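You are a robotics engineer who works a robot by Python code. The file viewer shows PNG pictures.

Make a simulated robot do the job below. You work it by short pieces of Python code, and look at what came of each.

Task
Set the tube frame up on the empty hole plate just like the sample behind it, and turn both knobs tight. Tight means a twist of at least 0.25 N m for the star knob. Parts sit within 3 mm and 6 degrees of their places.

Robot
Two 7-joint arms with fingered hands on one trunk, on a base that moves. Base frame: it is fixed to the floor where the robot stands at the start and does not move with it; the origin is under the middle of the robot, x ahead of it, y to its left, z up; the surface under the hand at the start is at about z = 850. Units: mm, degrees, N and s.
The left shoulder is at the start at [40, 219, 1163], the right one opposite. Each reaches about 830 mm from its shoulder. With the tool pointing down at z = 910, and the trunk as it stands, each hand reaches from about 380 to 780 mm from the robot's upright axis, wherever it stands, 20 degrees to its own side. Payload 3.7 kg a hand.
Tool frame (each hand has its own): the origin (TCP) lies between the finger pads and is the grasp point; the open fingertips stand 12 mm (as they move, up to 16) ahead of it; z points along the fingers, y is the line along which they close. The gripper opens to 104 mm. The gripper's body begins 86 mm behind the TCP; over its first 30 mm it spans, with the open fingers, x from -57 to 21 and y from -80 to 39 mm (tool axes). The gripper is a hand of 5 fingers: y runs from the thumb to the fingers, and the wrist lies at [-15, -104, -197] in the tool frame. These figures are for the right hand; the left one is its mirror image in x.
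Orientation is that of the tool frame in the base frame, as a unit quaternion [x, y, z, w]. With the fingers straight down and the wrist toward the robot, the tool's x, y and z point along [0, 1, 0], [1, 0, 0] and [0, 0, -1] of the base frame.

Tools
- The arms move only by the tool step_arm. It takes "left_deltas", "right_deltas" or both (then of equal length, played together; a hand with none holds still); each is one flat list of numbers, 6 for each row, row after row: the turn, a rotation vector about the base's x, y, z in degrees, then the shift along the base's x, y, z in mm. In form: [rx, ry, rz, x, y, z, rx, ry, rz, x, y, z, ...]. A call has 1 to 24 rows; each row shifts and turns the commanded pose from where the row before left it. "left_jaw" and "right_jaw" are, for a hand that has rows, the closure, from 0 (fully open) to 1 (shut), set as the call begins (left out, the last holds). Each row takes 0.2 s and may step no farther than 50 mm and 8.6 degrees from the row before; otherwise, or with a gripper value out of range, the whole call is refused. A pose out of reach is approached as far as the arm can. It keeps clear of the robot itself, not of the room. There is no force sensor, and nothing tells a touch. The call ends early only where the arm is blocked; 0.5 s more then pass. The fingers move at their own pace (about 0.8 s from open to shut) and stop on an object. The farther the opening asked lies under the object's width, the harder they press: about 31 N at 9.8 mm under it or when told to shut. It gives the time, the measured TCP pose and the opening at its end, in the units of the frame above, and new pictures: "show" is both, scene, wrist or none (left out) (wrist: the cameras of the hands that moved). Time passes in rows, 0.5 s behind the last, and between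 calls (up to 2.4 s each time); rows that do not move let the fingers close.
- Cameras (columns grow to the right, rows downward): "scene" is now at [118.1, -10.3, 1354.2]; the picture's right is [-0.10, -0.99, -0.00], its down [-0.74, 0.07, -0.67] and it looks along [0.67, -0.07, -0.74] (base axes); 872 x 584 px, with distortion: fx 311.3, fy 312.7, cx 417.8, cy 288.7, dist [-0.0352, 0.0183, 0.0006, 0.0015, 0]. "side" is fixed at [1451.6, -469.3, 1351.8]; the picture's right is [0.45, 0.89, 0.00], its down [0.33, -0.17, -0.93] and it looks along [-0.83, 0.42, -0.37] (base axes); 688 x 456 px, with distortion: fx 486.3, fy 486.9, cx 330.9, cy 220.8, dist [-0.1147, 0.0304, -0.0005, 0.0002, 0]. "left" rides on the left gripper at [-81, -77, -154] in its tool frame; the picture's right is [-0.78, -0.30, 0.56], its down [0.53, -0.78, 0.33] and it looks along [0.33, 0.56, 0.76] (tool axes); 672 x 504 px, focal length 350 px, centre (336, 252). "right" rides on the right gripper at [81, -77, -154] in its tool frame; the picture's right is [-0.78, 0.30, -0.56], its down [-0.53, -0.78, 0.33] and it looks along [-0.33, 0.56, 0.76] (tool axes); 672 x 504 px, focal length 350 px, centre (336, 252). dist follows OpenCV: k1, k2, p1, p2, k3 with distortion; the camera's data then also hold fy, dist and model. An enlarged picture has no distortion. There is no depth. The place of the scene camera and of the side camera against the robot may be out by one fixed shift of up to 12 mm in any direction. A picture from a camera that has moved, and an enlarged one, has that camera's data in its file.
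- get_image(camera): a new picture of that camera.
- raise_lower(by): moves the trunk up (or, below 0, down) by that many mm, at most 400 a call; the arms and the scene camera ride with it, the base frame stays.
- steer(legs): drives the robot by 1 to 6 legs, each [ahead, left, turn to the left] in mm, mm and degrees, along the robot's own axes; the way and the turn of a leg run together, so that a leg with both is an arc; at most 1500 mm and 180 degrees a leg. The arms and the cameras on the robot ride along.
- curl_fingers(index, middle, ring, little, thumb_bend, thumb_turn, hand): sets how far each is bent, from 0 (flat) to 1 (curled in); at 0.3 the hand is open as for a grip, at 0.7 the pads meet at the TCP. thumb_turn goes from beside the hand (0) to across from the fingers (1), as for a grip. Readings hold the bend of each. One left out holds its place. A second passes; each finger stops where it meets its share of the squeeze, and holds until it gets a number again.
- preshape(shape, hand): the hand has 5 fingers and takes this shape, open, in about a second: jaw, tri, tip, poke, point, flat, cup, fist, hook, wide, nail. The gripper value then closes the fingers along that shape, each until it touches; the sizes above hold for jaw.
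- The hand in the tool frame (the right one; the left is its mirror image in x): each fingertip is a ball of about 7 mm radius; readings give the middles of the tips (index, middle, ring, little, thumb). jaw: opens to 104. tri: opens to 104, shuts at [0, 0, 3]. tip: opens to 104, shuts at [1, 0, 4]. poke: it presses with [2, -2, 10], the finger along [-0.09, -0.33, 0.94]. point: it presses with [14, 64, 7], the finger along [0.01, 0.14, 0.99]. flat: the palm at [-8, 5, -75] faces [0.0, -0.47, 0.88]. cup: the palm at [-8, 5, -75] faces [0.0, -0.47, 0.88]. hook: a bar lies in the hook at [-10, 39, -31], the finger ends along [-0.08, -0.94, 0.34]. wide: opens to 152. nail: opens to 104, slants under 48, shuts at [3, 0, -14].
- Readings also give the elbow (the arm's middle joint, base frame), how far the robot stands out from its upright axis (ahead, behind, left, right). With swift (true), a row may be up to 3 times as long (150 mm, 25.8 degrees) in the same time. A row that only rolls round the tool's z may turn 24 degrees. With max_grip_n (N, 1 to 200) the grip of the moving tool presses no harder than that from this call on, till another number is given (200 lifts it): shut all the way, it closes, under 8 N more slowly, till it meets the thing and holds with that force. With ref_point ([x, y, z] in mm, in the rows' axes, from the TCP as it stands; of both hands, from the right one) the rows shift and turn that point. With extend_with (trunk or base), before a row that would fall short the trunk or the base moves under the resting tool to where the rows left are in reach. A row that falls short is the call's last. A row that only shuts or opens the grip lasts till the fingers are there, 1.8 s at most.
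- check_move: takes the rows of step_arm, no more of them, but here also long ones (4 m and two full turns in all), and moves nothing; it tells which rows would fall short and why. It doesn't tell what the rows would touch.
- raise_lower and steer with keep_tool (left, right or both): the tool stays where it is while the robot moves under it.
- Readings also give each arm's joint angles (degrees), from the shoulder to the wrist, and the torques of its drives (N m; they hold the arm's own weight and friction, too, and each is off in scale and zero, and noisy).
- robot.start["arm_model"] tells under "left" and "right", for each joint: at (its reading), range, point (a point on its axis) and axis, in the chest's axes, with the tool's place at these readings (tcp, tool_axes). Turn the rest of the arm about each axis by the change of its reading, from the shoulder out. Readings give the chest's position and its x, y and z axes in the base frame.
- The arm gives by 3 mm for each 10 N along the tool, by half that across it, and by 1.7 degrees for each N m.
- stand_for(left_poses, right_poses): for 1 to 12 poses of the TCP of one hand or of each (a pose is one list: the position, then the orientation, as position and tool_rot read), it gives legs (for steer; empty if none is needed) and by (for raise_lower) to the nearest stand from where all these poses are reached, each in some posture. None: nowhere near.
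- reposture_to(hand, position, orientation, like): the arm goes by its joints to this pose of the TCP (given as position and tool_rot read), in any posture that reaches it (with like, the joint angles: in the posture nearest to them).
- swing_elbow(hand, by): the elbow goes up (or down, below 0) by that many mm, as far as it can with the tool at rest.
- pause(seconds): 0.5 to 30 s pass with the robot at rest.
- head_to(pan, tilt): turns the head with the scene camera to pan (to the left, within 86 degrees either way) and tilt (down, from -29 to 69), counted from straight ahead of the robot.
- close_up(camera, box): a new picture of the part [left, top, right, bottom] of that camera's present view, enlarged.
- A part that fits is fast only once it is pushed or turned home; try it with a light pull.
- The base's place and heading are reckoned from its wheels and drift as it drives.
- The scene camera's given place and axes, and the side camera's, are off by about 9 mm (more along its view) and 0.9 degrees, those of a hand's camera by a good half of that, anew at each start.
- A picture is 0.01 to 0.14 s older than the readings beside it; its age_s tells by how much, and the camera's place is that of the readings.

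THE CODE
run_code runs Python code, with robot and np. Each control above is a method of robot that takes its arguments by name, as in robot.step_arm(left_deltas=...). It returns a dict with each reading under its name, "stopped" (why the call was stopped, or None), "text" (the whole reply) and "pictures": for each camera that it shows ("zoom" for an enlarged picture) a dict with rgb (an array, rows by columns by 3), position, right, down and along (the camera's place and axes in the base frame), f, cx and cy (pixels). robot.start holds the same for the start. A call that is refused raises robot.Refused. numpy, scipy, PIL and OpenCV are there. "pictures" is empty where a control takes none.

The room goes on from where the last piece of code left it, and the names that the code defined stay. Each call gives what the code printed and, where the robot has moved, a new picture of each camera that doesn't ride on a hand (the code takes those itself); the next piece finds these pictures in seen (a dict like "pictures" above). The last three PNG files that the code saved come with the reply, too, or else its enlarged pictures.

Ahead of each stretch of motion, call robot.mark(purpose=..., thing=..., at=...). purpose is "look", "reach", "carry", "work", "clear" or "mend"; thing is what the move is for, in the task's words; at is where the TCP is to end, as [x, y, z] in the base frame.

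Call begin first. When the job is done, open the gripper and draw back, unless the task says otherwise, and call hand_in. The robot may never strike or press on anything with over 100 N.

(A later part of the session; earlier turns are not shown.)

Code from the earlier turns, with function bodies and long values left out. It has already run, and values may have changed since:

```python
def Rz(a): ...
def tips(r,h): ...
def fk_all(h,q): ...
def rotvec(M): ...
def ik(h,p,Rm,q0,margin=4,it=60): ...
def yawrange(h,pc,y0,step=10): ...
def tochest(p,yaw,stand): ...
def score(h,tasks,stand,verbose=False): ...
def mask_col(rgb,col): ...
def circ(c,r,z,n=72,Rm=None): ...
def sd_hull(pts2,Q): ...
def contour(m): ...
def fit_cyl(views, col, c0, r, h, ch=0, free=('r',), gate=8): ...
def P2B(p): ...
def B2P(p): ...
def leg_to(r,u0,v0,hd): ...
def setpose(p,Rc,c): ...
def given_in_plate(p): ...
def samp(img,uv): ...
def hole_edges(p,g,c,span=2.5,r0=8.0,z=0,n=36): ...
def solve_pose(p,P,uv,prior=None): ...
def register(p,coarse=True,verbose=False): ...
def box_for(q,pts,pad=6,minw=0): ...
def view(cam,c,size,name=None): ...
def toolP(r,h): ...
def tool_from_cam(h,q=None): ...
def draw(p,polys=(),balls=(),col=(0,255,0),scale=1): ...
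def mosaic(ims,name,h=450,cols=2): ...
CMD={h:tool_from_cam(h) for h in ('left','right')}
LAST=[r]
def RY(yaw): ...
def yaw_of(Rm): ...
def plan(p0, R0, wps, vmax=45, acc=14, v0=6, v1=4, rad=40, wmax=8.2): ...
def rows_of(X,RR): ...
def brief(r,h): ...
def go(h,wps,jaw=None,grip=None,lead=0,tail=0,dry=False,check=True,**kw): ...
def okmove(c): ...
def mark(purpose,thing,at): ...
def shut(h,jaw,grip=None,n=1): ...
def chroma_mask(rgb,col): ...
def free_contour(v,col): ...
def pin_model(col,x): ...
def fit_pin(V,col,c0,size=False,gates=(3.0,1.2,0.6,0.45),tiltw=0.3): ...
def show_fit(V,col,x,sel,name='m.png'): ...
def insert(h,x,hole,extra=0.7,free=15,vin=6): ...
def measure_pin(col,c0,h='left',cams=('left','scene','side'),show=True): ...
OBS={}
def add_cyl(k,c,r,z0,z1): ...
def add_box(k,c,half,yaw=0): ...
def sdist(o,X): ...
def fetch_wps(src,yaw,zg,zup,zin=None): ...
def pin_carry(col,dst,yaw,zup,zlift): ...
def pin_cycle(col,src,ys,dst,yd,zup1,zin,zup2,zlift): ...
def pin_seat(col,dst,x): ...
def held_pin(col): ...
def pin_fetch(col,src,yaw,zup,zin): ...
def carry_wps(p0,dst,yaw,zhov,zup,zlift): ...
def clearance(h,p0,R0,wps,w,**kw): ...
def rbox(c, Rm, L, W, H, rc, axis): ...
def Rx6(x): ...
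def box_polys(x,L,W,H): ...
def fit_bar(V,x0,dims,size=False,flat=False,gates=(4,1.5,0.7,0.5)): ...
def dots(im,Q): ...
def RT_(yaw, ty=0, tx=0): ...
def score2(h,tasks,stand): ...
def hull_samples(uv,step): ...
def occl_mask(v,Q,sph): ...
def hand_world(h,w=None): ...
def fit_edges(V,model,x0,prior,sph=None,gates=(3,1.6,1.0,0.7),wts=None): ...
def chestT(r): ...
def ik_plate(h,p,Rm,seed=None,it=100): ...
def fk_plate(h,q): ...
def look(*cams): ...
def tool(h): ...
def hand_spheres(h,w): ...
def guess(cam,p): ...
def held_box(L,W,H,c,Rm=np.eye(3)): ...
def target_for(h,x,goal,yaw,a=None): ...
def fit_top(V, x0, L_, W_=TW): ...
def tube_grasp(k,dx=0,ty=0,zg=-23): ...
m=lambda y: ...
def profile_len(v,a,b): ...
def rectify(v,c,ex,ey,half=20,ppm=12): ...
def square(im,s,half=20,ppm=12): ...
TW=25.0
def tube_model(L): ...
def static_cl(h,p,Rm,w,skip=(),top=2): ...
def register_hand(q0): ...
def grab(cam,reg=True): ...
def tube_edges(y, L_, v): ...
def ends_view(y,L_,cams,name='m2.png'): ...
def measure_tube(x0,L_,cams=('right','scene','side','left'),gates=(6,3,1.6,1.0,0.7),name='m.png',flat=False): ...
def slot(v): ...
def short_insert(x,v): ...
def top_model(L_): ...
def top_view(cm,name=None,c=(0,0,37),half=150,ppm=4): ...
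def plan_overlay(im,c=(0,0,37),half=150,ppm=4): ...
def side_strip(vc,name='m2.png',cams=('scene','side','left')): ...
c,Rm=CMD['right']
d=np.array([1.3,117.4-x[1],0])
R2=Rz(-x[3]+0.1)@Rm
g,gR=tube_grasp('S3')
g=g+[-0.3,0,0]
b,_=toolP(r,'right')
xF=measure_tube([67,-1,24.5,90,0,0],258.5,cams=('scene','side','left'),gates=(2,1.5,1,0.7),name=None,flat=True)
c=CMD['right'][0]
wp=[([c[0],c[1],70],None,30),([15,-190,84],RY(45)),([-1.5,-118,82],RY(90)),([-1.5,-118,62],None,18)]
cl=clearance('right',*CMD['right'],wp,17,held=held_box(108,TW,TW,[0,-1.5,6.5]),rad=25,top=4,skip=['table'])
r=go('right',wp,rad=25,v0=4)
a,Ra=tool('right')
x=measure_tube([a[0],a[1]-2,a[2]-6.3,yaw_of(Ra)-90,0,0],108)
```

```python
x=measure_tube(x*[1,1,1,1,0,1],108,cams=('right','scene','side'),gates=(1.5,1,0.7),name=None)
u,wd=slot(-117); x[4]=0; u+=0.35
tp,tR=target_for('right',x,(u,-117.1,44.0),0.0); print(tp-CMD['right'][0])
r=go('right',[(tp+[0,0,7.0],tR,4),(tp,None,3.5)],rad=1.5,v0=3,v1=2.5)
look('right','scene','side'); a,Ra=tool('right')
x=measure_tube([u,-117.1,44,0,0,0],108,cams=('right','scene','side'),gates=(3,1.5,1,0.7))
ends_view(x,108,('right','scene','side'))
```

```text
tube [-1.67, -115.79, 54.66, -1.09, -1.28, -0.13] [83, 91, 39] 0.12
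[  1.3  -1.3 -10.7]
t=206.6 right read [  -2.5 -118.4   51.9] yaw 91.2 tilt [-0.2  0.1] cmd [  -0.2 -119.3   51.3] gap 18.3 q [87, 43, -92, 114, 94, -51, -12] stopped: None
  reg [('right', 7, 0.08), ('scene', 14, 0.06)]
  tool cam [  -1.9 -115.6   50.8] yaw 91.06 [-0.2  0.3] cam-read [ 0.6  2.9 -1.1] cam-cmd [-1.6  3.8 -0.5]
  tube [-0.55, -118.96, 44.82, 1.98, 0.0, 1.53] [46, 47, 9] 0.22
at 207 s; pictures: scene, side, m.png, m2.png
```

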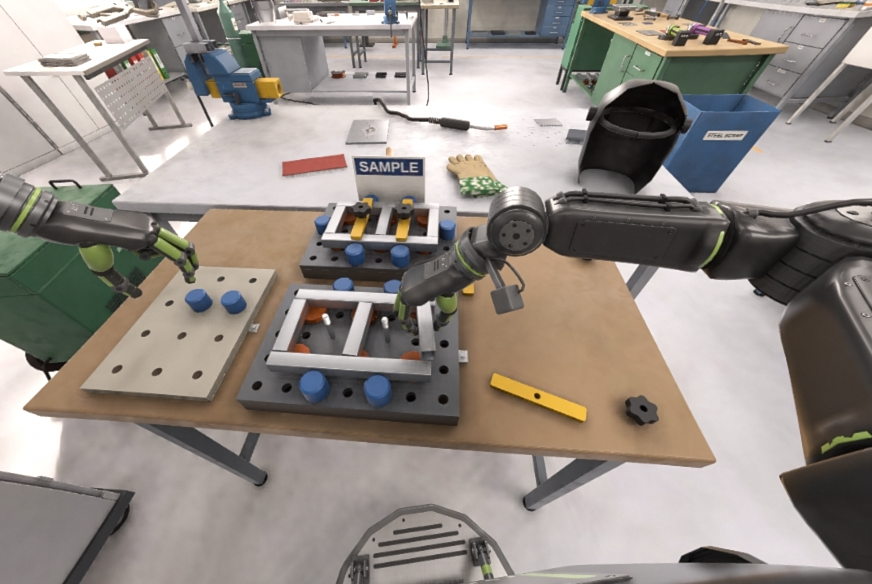

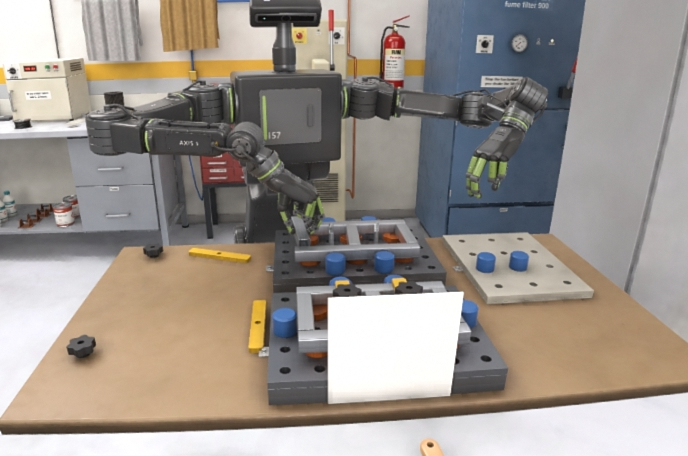

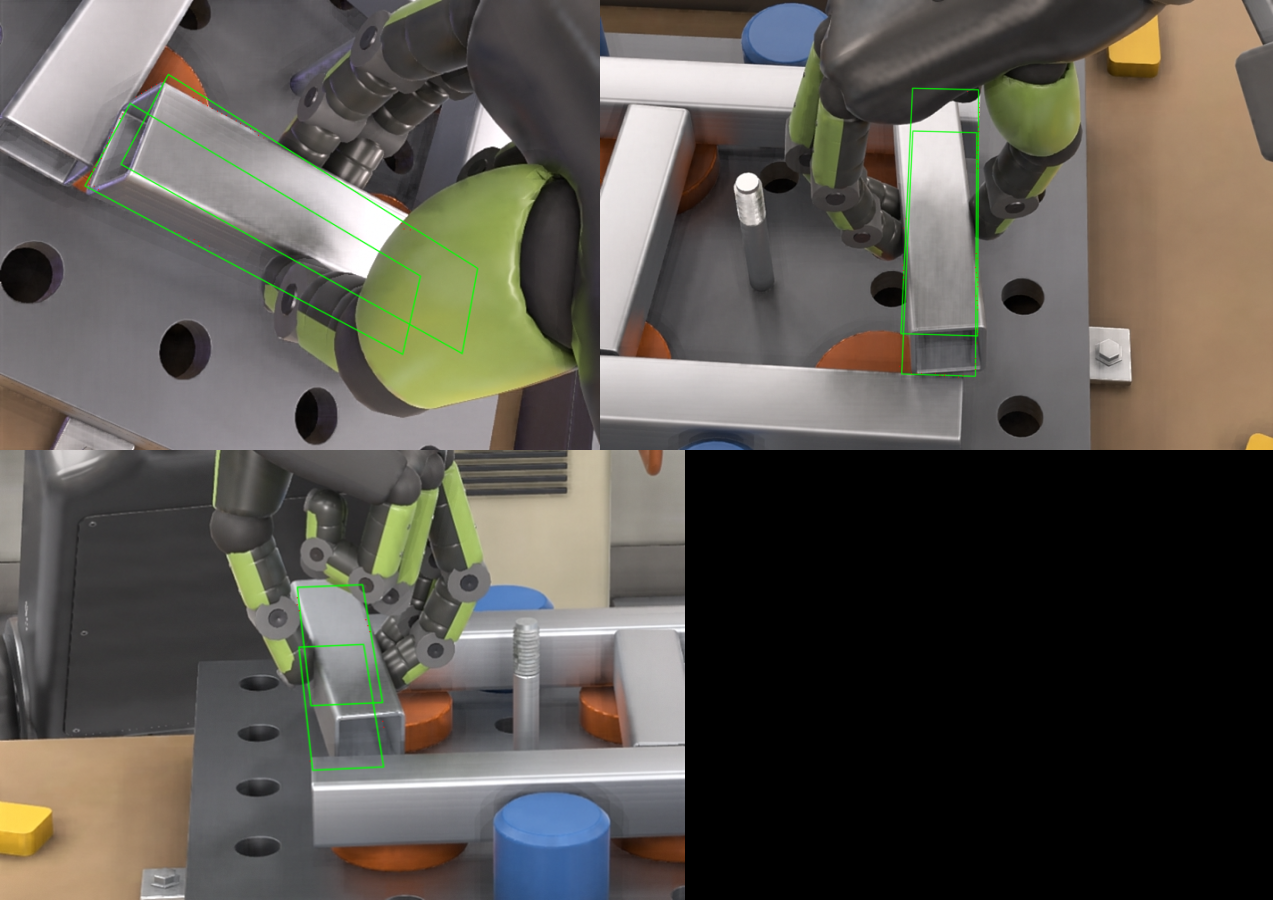

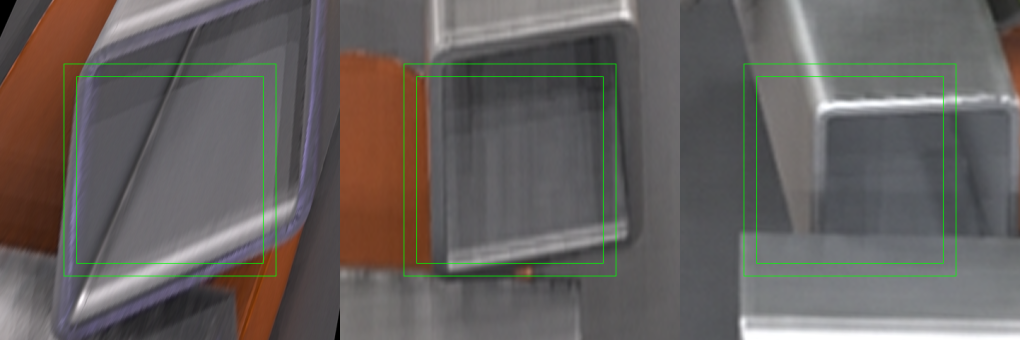

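```python
x=measure_tube([-1,-116.5,44,8,0,4],108,cams=('right','scene','side'),gates=(5,3,1.5,1,0.7))
ends_view(x,108,('right','scene','side'))
look('left')
xF=measure_tube([67,-1,24.5,90,0,0],258.5,cams=('scene','side','left'),gates=(2,1.5,1,0.7),name=None,flat=True)
xN=measure_tube([-68.3,0,24.5,90.2,0,0],258.5,cams=('scene','side','left'),gates=(2,1.5,1,0.7),flat=True,name=None)
print(LAST[0]['right_fingertips'])
```

```text
tube [-0.65, -116.28, 43.58, 7.93, -2.28, 6.13] [61, 78, 32] 0.15
  reg [('left', 7, 0.06)]
  tube [66.78, -0.96, 24.64, 89.85, 0.0, -0.01] [154, 168, 112] 0.24
  tube [-68.4, 0.11, 24.61, 90.21, 0.0, 0.0] [210, 111, 104] 0.15
[[8.4, 17.4, 2.8], [-6.5, 17.6, 3.4], [-25.1, -5.1, -64.7], [-36.8, -6.1, -70.8], [-3.3, -16.5, 4.0]]
at 207 s; pictures: m.png, m2.png
```

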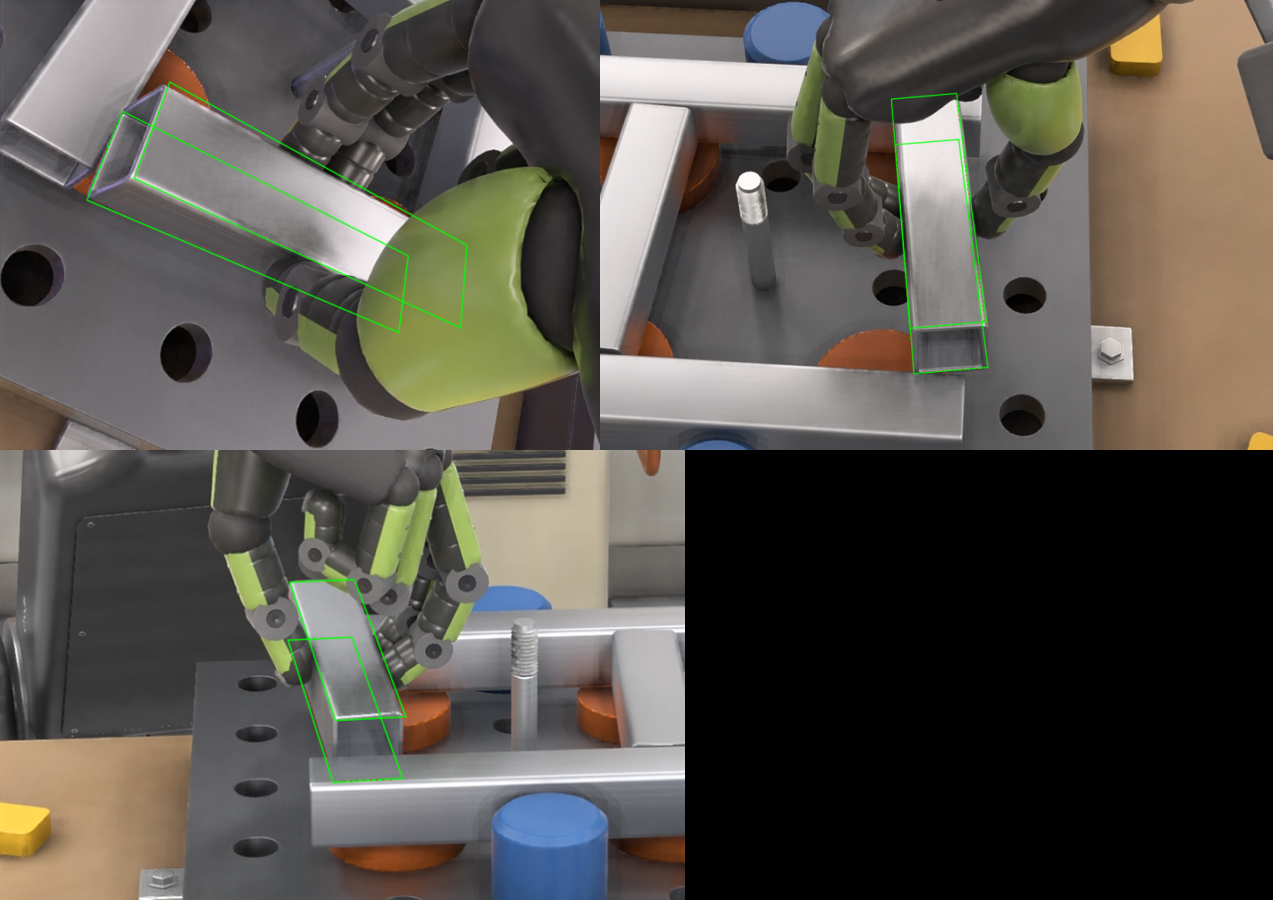

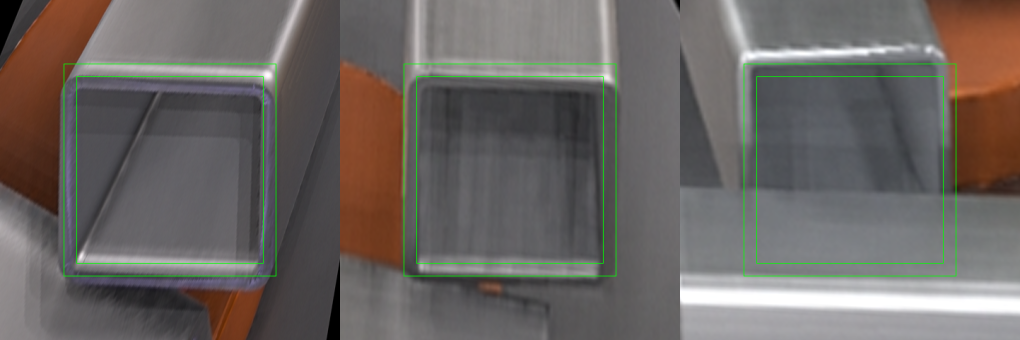

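```python
mark('mend','short tube',(-1,-117,31))
c,Rm=CMD['right']
r=go('right',[(c+[1.2,0,8],Rm,4)],v0=3,v1=2)
look('right','scene','side'); a,Ra=tool('right')
x=measure_tube([-0.5,-116.5,52,4,0,2],108,cams=('right','scene','side'),gates=(6,4,3,1.5,1,0.7))
ends_view(x,108,('right','scene','side')); print(r['right_fingertips'])
```

```text
t=207.5 right read [  -0.3 -117.5   59.5] yaw 91.2 tilt [-0.1  0.1] cmd [   1.  -119.3   59.3] gap 18.6 q [88, 43, -91, 113, 95, -52, -13] stopped: None
  reg [('right', 8, 0.09), ('scene', 11, 0.05)]
  tool cam [   0.2 -115.4   59.2] yaw 91.07 [-0.1  0.3] cam-read [ 0.5  2.1 -0.3] cam-cmd [-0.7  3.9 -0.1]
  tube [0.44, -116.68, 52.89, 5.59, -0.92, 2.62] [77, 66, 37] 0.09
[[8.4, 17.4, 2.8], [-6.5, 17.6, 3.4], [-25.1, -5.1, -64.7], [-36.8, -6.1, -70.8], [-1.3, -16.9, 3.0]]
at 208 s; pictures: scene, side, m.png, m2.png
```

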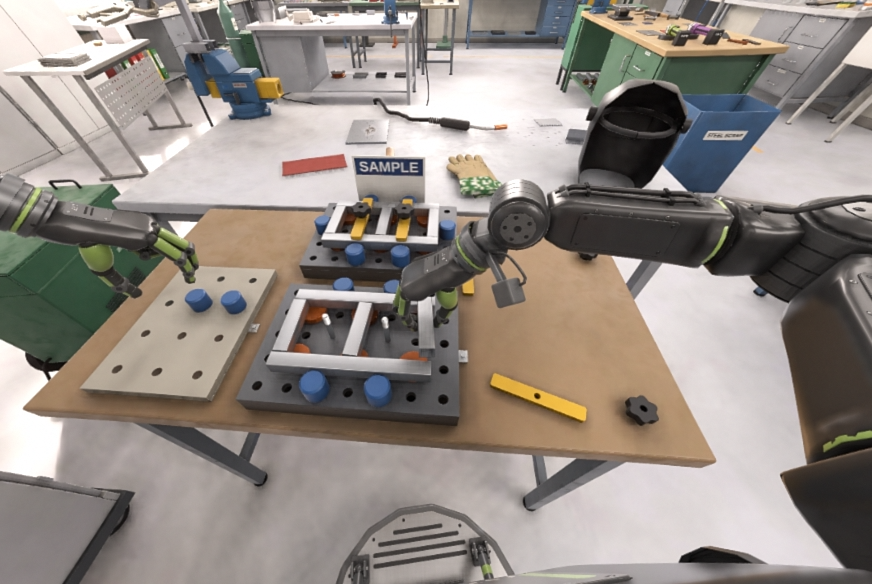

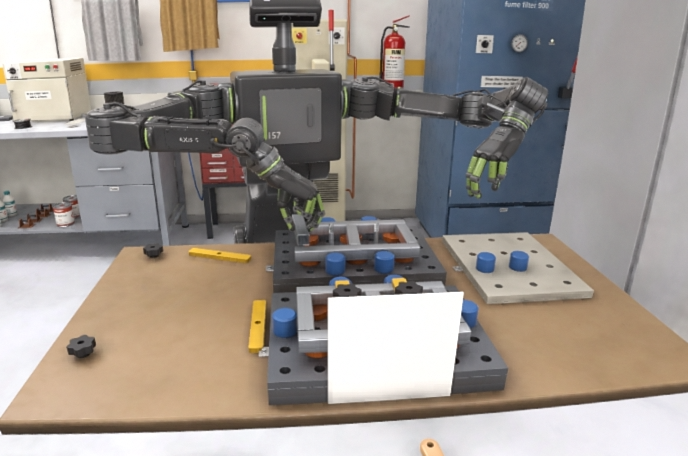

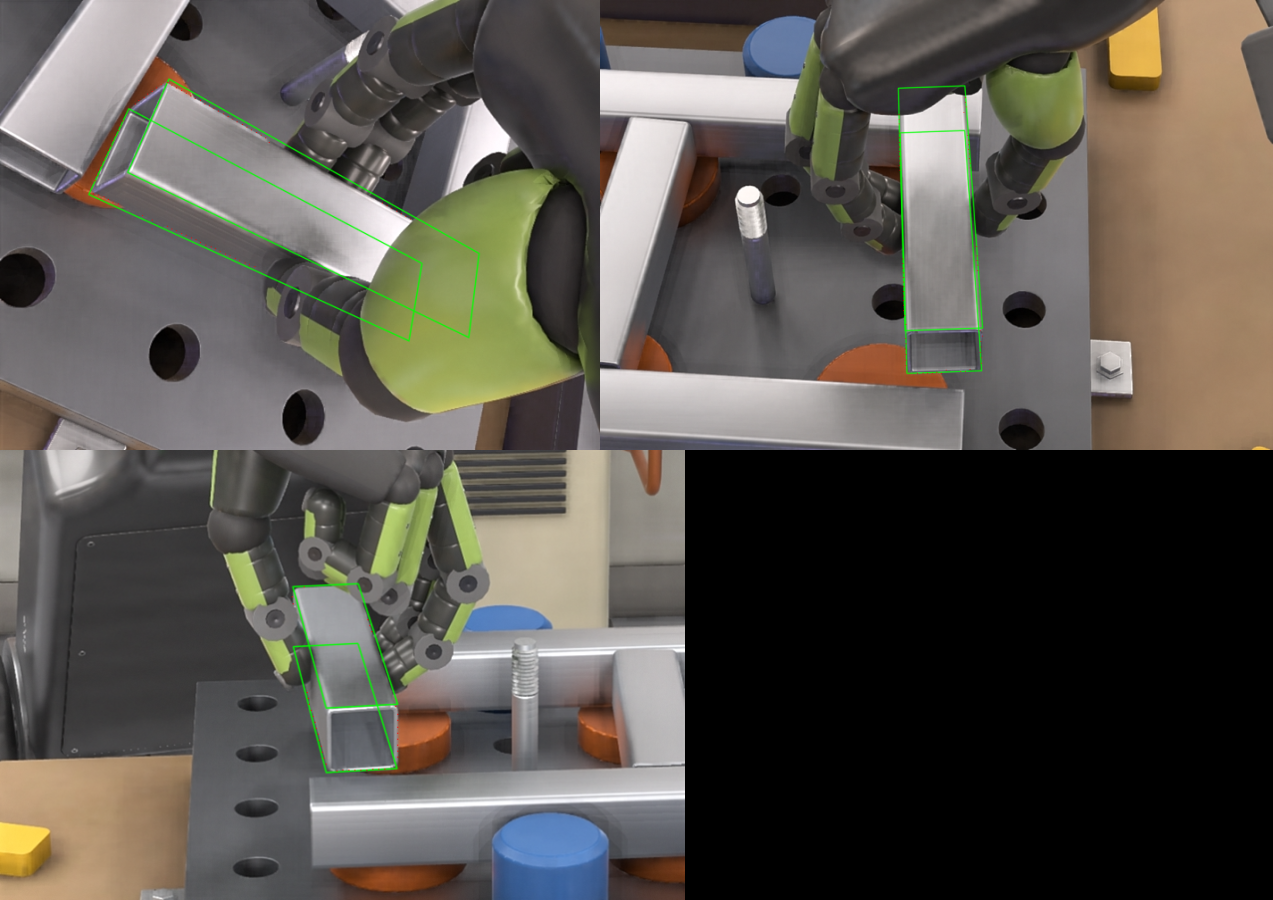

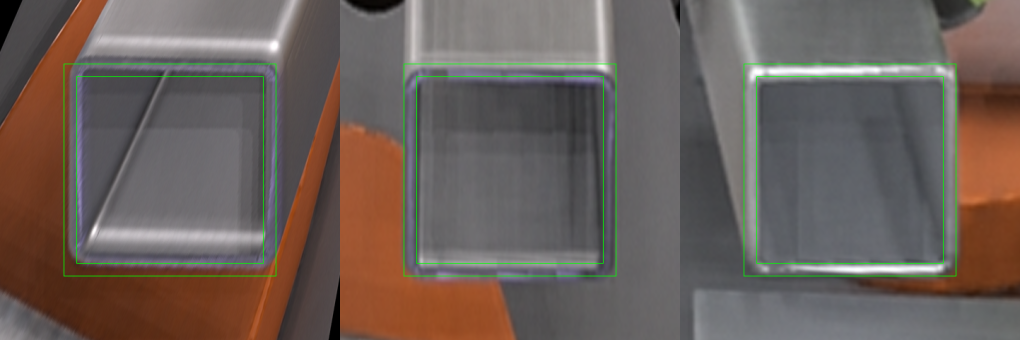

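```python
x[4]=0; u,wd=slot(-117); print(u,wd)
xx=x.copy(); xx[5]-=0.7
tp,tR=target_for('right',xx,(u+0.3,-117.1,51.5),0.0); print(tp-CMD['right'][0])
r=go('right',[(tp,tR)],v0=12,v1=8,vmax=20,wmax=3.5)
look('right','scene','side'); a,Ra=tool('right')
x=measure_tube([u+0.3,-117.1,51.5,0,0,0.7],108,cams=('right','scene','side'),gates=(3,1.5,1,0.7))
ends_view(x,108,('right','scene','side'))
```

```text
-0.7505471972290536 109.45448196190296
[-1.  -0.4 -1.4]
t=209.2 right read [  -0.3 -117.7   56.3] yaw 85.7 tilt [ 1.6 -0.1] cmd [  -0.  -119.7   57.9] gap 18.5 q [89, 44, -92, 117, 87, -50, -2] stopped: None
  reg [('right', 10, 0.12), ('scene', 13, 0.06)]
  tool cam [   0.2 -116.7   56.1] yaw 85.61 [1.7 0.1] cam-read [ 0.5  1.1 -0.2] cam-cmd [ 0.2  3.  -1.9]
  tube [-0.9, -116.22, 49.23, -3.83, 0.0, -0.49] [39, 36, 18] 0.26
at 209 s; pictures: scene, side, m.png, m2.png
```

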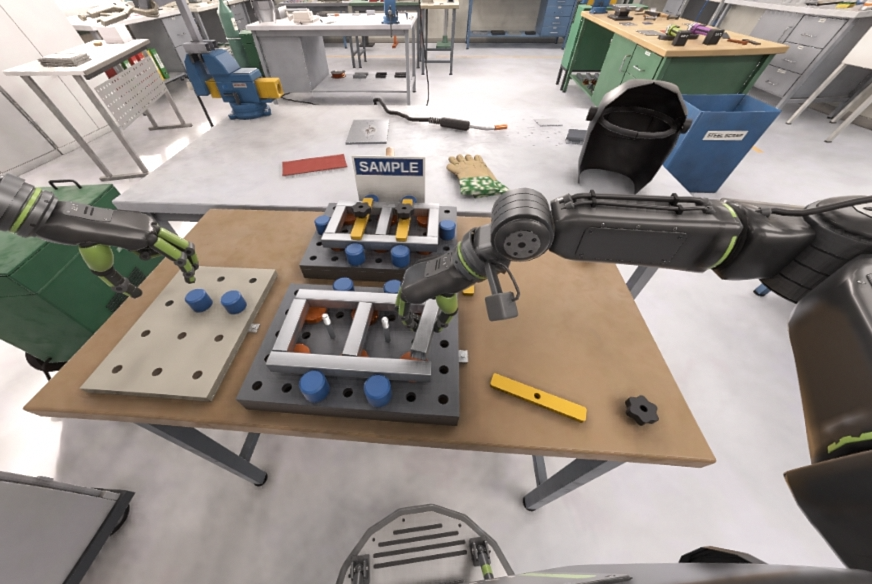

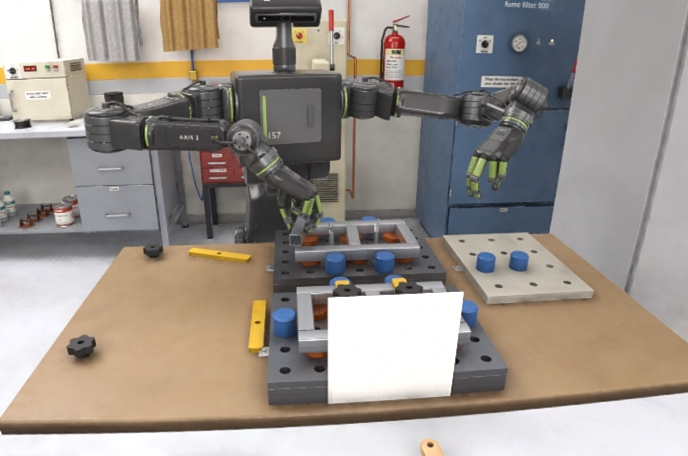

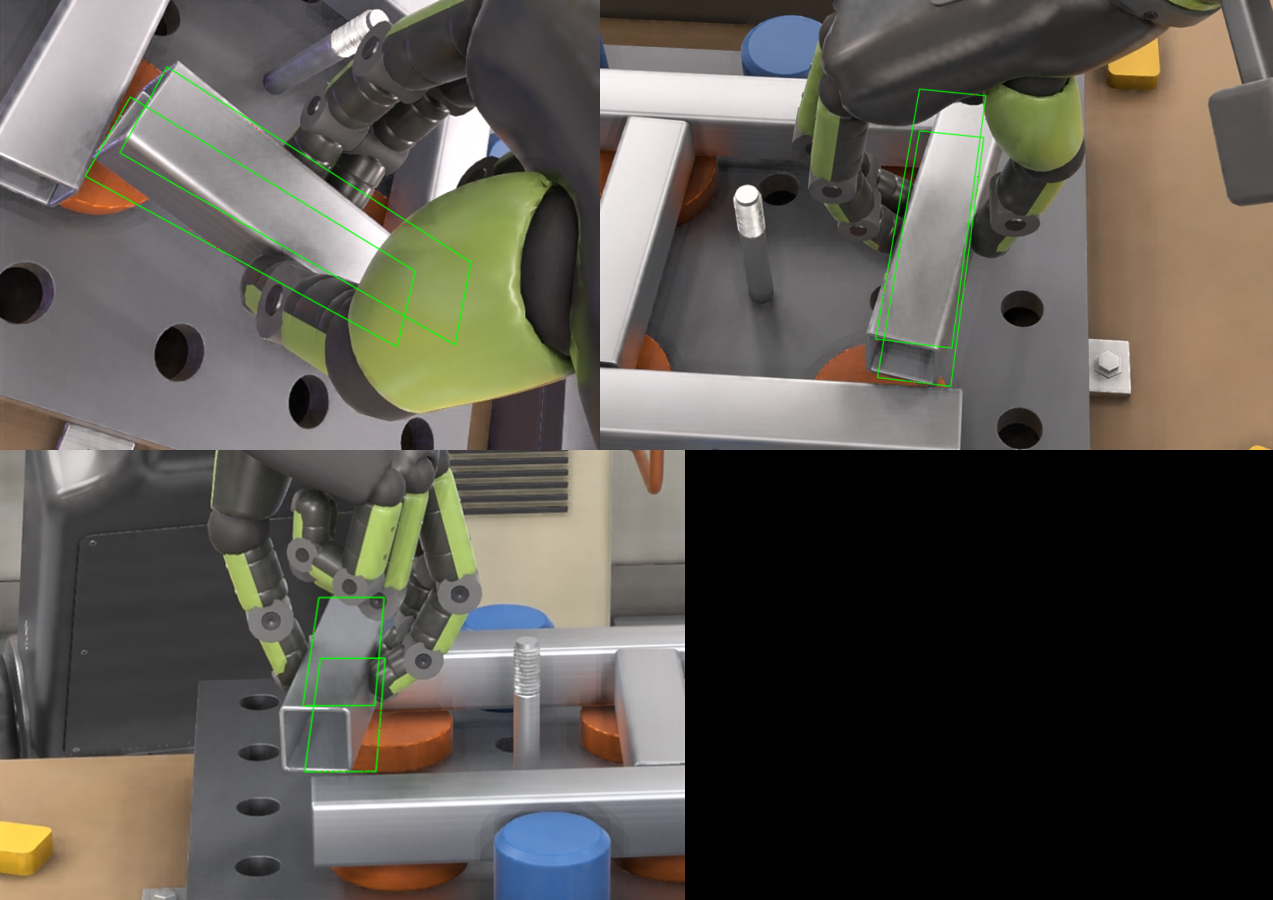

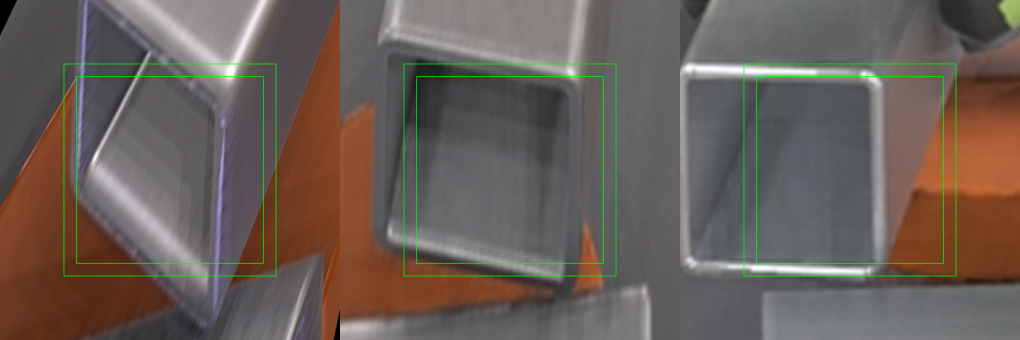

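```python
print(LAST[0]['right_fingertips'],LAST[0]['right_bend'])
look('right','scene','side'); a,Ra=tool('right')
x=measure_tube([0,-117.1,50,-10,0,0],108,cams=('right','scene','side'),gates=(6,3,1.5,1,0.7))
ends_view(x,108,('right','scene','side'))
rr=robot.get_image(camera='right'); print(rr['text'], {k:v for k,v in rr.items() if k not in('pictures','text')})
```

```text
[[8.4, 17.4, 2.8], [-8.7, 16.4, 4.4], [-25.1, -5.1, -64.7], [-36.8, -6.1, -70.8], [2.5, -16.8, 2.9]] [0.63, 0.63, 1.0, 1.0, 0.63, 1.0]
  reg [('right', 10, 0.12), ('scene', 13, 0.06)]
  tool cam [   0.2 -116.7   56.1] yaw 85.61 [1.7 0.1] cam-read [ 0.5  1.1 -0.2] cam-cmd [ 0.2  3.  -1.9]
  tube [-1.29, -118.41, 49.43, -10.42, 0.0, 0.02] [83, 83, 33] 0.12
taken {'stopped': None, 'taken': ''}
at 209 s; pictures: m.png, m2.png
```

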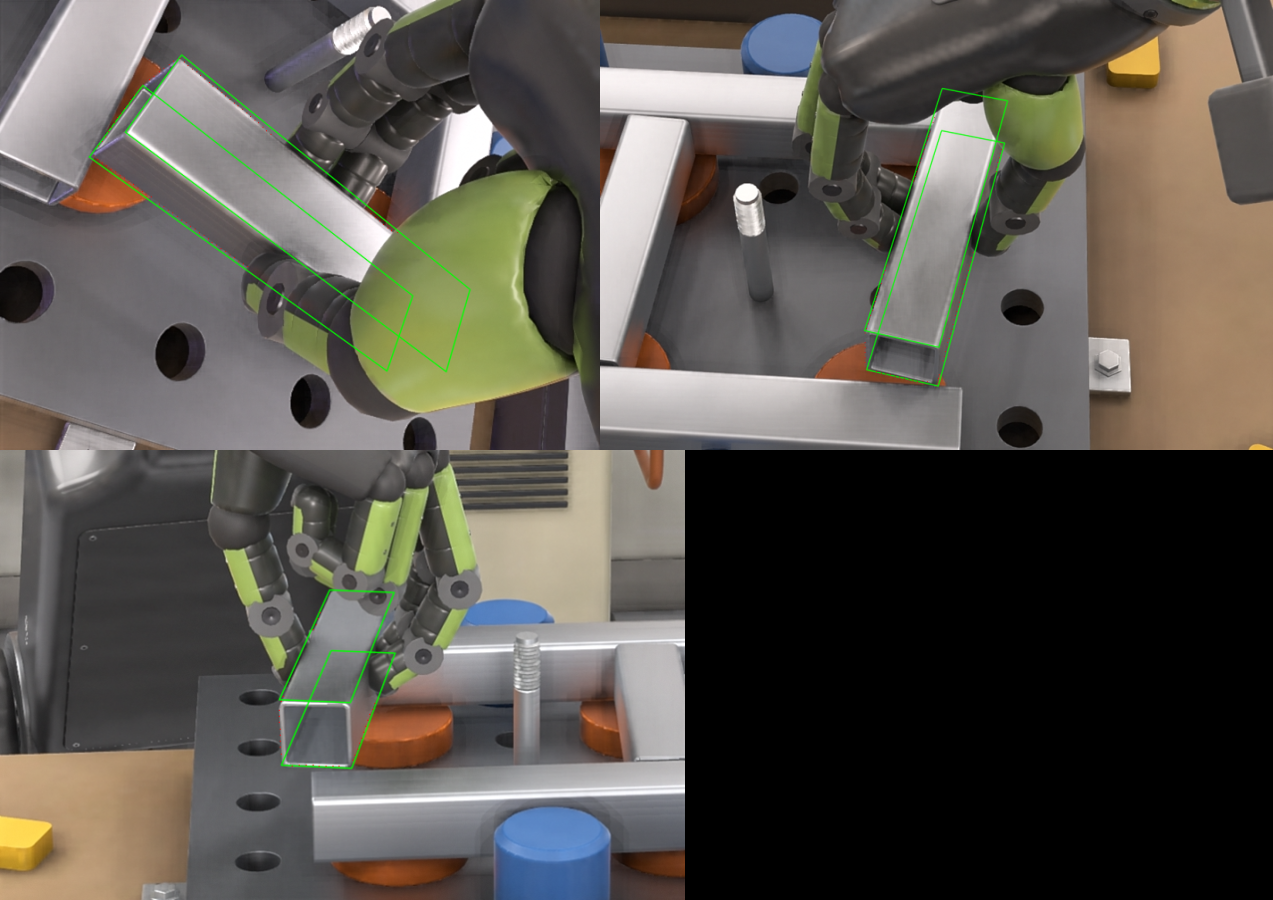

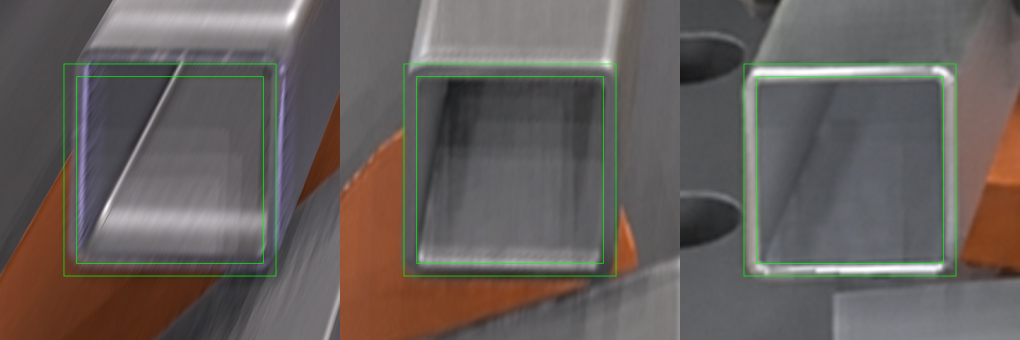

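```python
c,Rm=CMD['right']
r=go('right',[(c+[0.3,0.6,3.5],RT_(91.5,-1.0))],jaw=1.0,grip=11,v0=8,v1=6,vmax=20,wmax=2.2,tail=2)
print(r['right_fingertips'])
look('right','scene','side'); a,Ra=tool('right')
def fit_multi(x0,yaws,L_=108,cams=('right','scene','side')):
    V=[view(c,x0[:3],L_*1.15+40) for c in cams]; sph=hand_world('right'); best=None
    for yw in yaws:
        y=np.array(x0,float); y[3]=yw
        x,n,e,sel=fit_edges(V,tube_model(L_),y,[0.02,0.02,0.02,0.02,8,0.02],sph=sph,gates=(4,2.5,1.5,1,0.7))
        if best is None or sum(n)/(e+0.1)>best[0]: best=(sum(n)/(e+0.1),x,n,e,sel)
    _,x,n,e,sel=best; print('  tube',x.round(2).tolist(),n,e)
    mosaic([dots(draw(v,box_polys(x,L_,TW,TW)[:2]),Q) for v,Q in zip(V,sel)],'m.png'); return x
x=fit_multi([a[0]-0.5,a[1]-1.5,a[2]-6.5,0,0,0],(-6,-2,2,6))
ends_view(x,108,('right','scene','side'))
```

```text
t=210.7 right read [  -0.6 -119.2   61.5] yaw 91.6 tilt [ 1.  -0.3] cmd [   0.3 -119.1   61.4] gap 19.4 q [88, 44, -91, 114, 94, -52, -12] stopped: None
[[9.0, 17.1, 2.9], [-8.1, 17.4, 3.3], [-25.1, -5.1, -64.7], [-36.8, -6.1, -70.8], [0.6, -18.5, 3.1]]
  reg [('right', 8, 0.1), ('scene', 12, 0.06)]
  tool cam [  -0.5 -116.8   60.4] yaw 91.49 [ 1.1 -0. ] cam-read [ 0.   2.4 -1.1] cam-cmd [-0.8  2.4 -1.1]
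  tube [-0.88, -118.94, 53.41, 1.36, -0.01, 0.82] [82, 57, 40] 0.1
at 211 s; pictures: scene, side, m.png, m2.png
```

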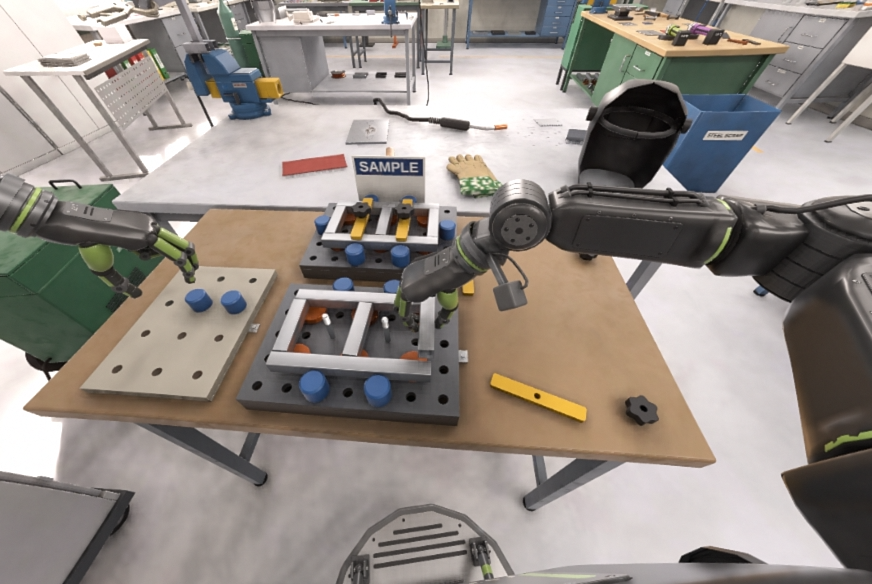

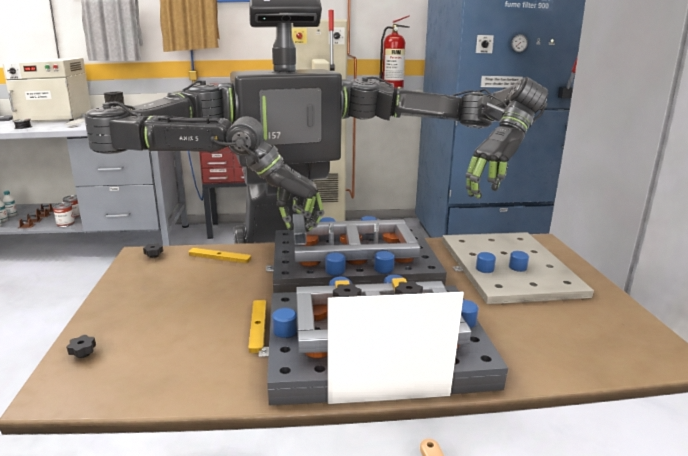

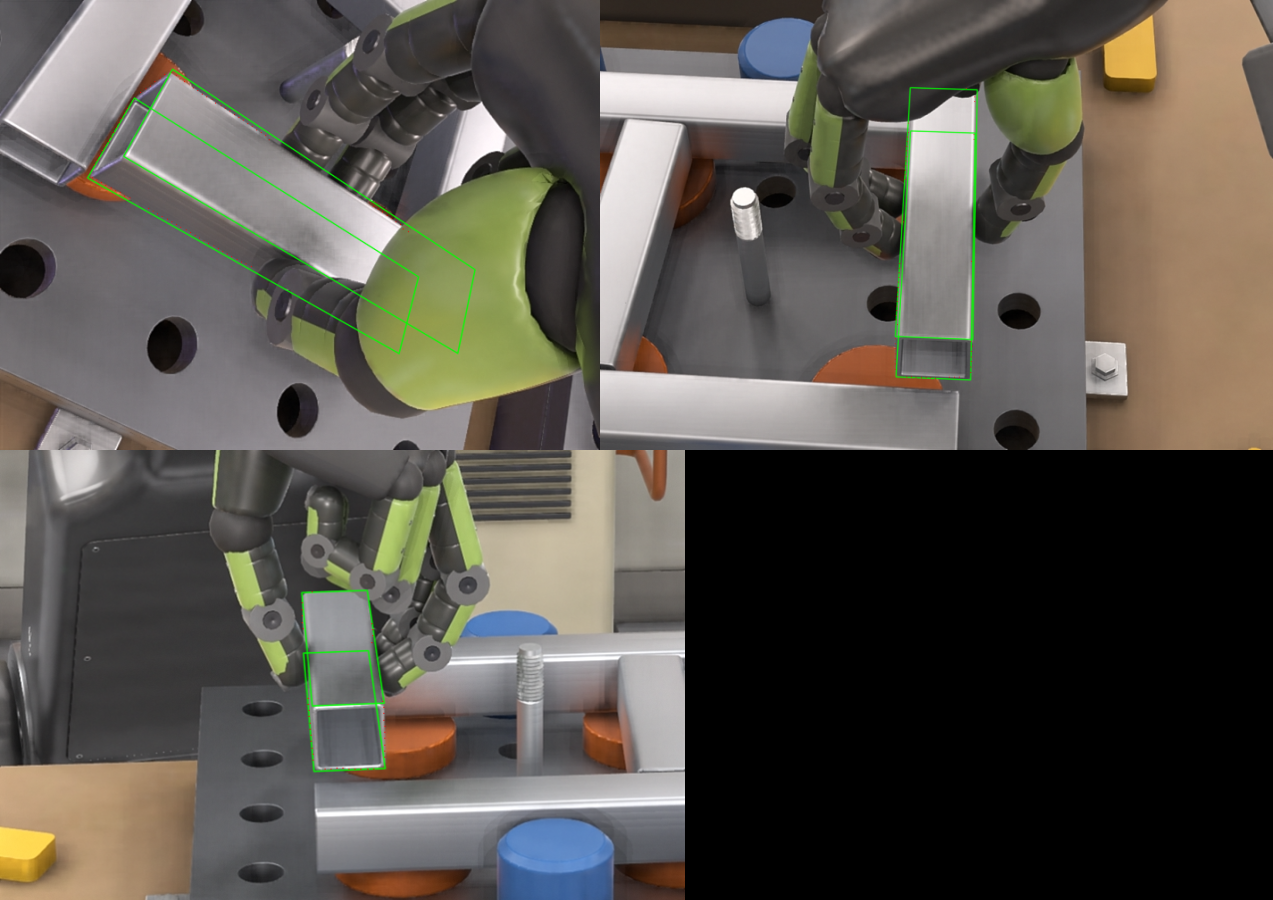

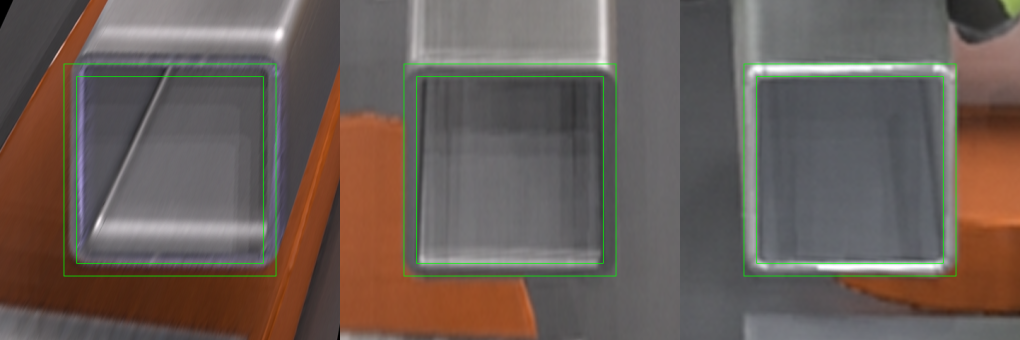

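```python
x[4]=0
def tgt(x,goal,yaw,pitch):
    xx=x.copy(); xx[5]-=pitch; return target_for('right',xx,goal,yaw)
A_=tgt(x,(-0.4,-117.2,49.0),0,4); B_=tgt(x,(0.8,-117.2,48.0),0,3.6); C_=tgt(x,(0.6,-117.2,42.0),0,0.6)
r=go('right',[(A_[0],A_[1],3),(B_[0],B_[1],2.5),(C_[0],C_[1],3.5)],rad=0.6,v0=3,v1=2.5,wmax=45)
print(r['right_fingertips'])
look('right','scene','side'); a,Ra=tool('right')
x=fit_multi([0.2,-117.2,42,0,0,0.6],(-3,0,3))
ends_view(x,108,('right','scene','side'))
```

```text
t=211.8 right read [   0.7 -115.9   48.6] yaw 90.3 tilt [ 0.9 -0. ] cmd [   1.8 -117.4   50. ] gap 19.6 q [87, 43, -92, 114, 92, -51, -11] stopped: None
[[9.0, 17.1, 2.9], [-8.1, 17.4, 3.3], [-25.1, -5.1, -64.7], [-36.8, -6.1, -70.8], [0.6, -18.5, 3.1]]
  reg [('right', 6, 0.04), ('scene', 12, 0.05)]
  tool cam [   1.5 -115.    48.5] yaw 90.24 [0.9 0.2] cam-read [ 0.7  1.  -0.1] cam-cmd [-0.3  2.4 -1.5]
  tube [-0.19, -117.13, 41.85, -0.07, -0.0, 1.19] [76, 67, 30] 0.1
at 212 s; pictures: scene, side, m.png, m2.png
```

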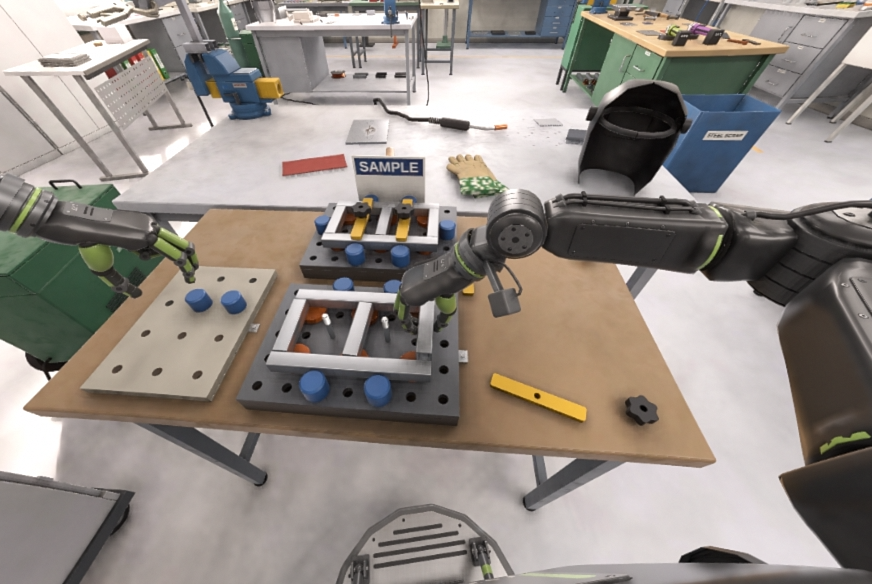

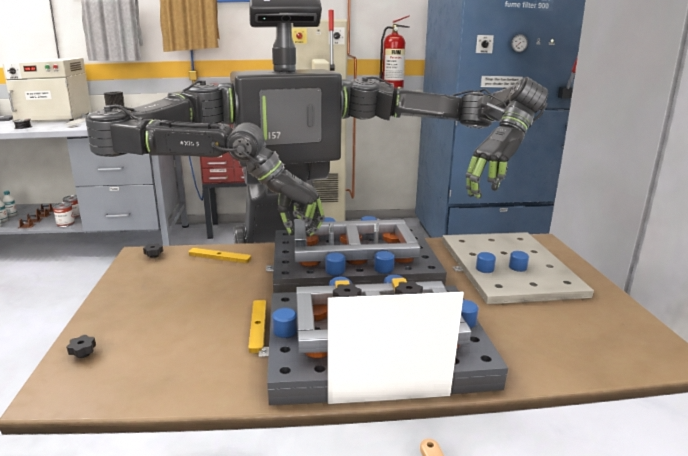

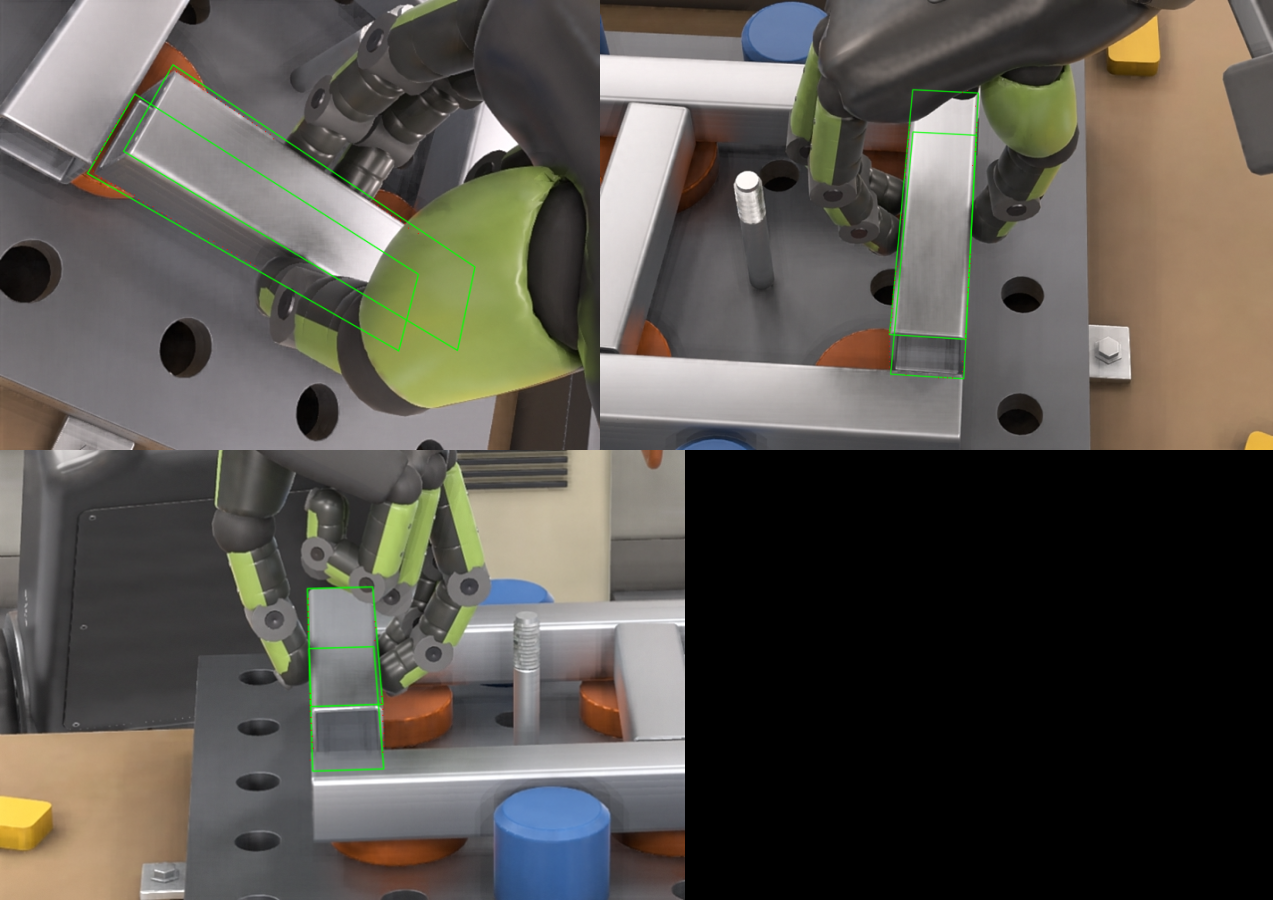

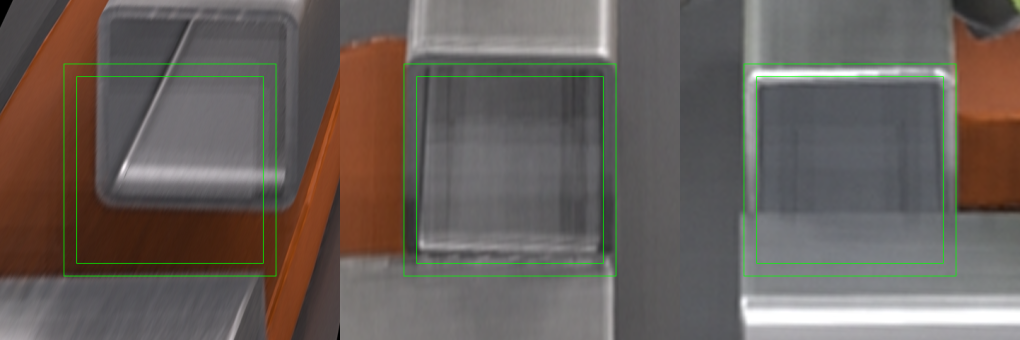

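```python
c,Rm=CMD['right']
r=go('right',[(c+[-0.6,0,-17.8],Rm,7)],v0=4,v1=2.5)
look('right','scene','side'); a,Ra=tool('right')
x=measure_tube([0.3,-117.1,24.5,0,0,0],108,cams=('right','scene','side'),gates=(2,1.5,1,0.7))
side_strip(-116.5,cams=('scene','side','right'))
add_box('right short',(0.2,-117.1,24.5),(54,12.5,12.5),0)
cN=CMD['right'][0]
wpR=[([cN[0],cN[1],80],None,30),([-70.6,-307.1,45],RY(160))]
print(clearance('right',*CMD['right'],wpR,26,rad=30,top=3)); go('right',wpR,rad=30,dry=True)
```

```text
t=212.7 right read [   1.  -117.5   32.1] yaw 90.3 tilt [ 0.9 -0. ] cmd [   1.2 -117.4   32.2] gap 19.8 q [87, 43, -95, 114, 91, -48, -10] stopped: None
  reg [('right', 7, 0.12), ('scene', 12, 0.05)]
  tool cam [   0.4 -114.6   31. ] yaw 90.20 [1.  0.2] cam-read [-0.6  2.9 -1.1] cam-cmd [-0.8  2.8 -1.2]
  tube [1.67, -116.96, 24.8, -0.36, -0.02, -0.04] [71, 69, 23] 0.16
[(5.4, 'right short', [2.0, -117.0, 32.0]), (8.8, 'studR', [2.0, -117.0, 32.0]), (14.7, ('p', 50, -100), [2.0, -117.0, 32.0])]
13 rows every row is in reach
right fingertips at the last pose, as now bent (base frame): [[400.0, -225.0, 934.0], [411.0, -212.0, 933.0], [439.0, -214.0, 1002.0], [448.0, -206.0, 1008.0], [432.0, -242.0, 934.0]]
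at 213 s; pictures: scene, side, m.png, m2.png
```

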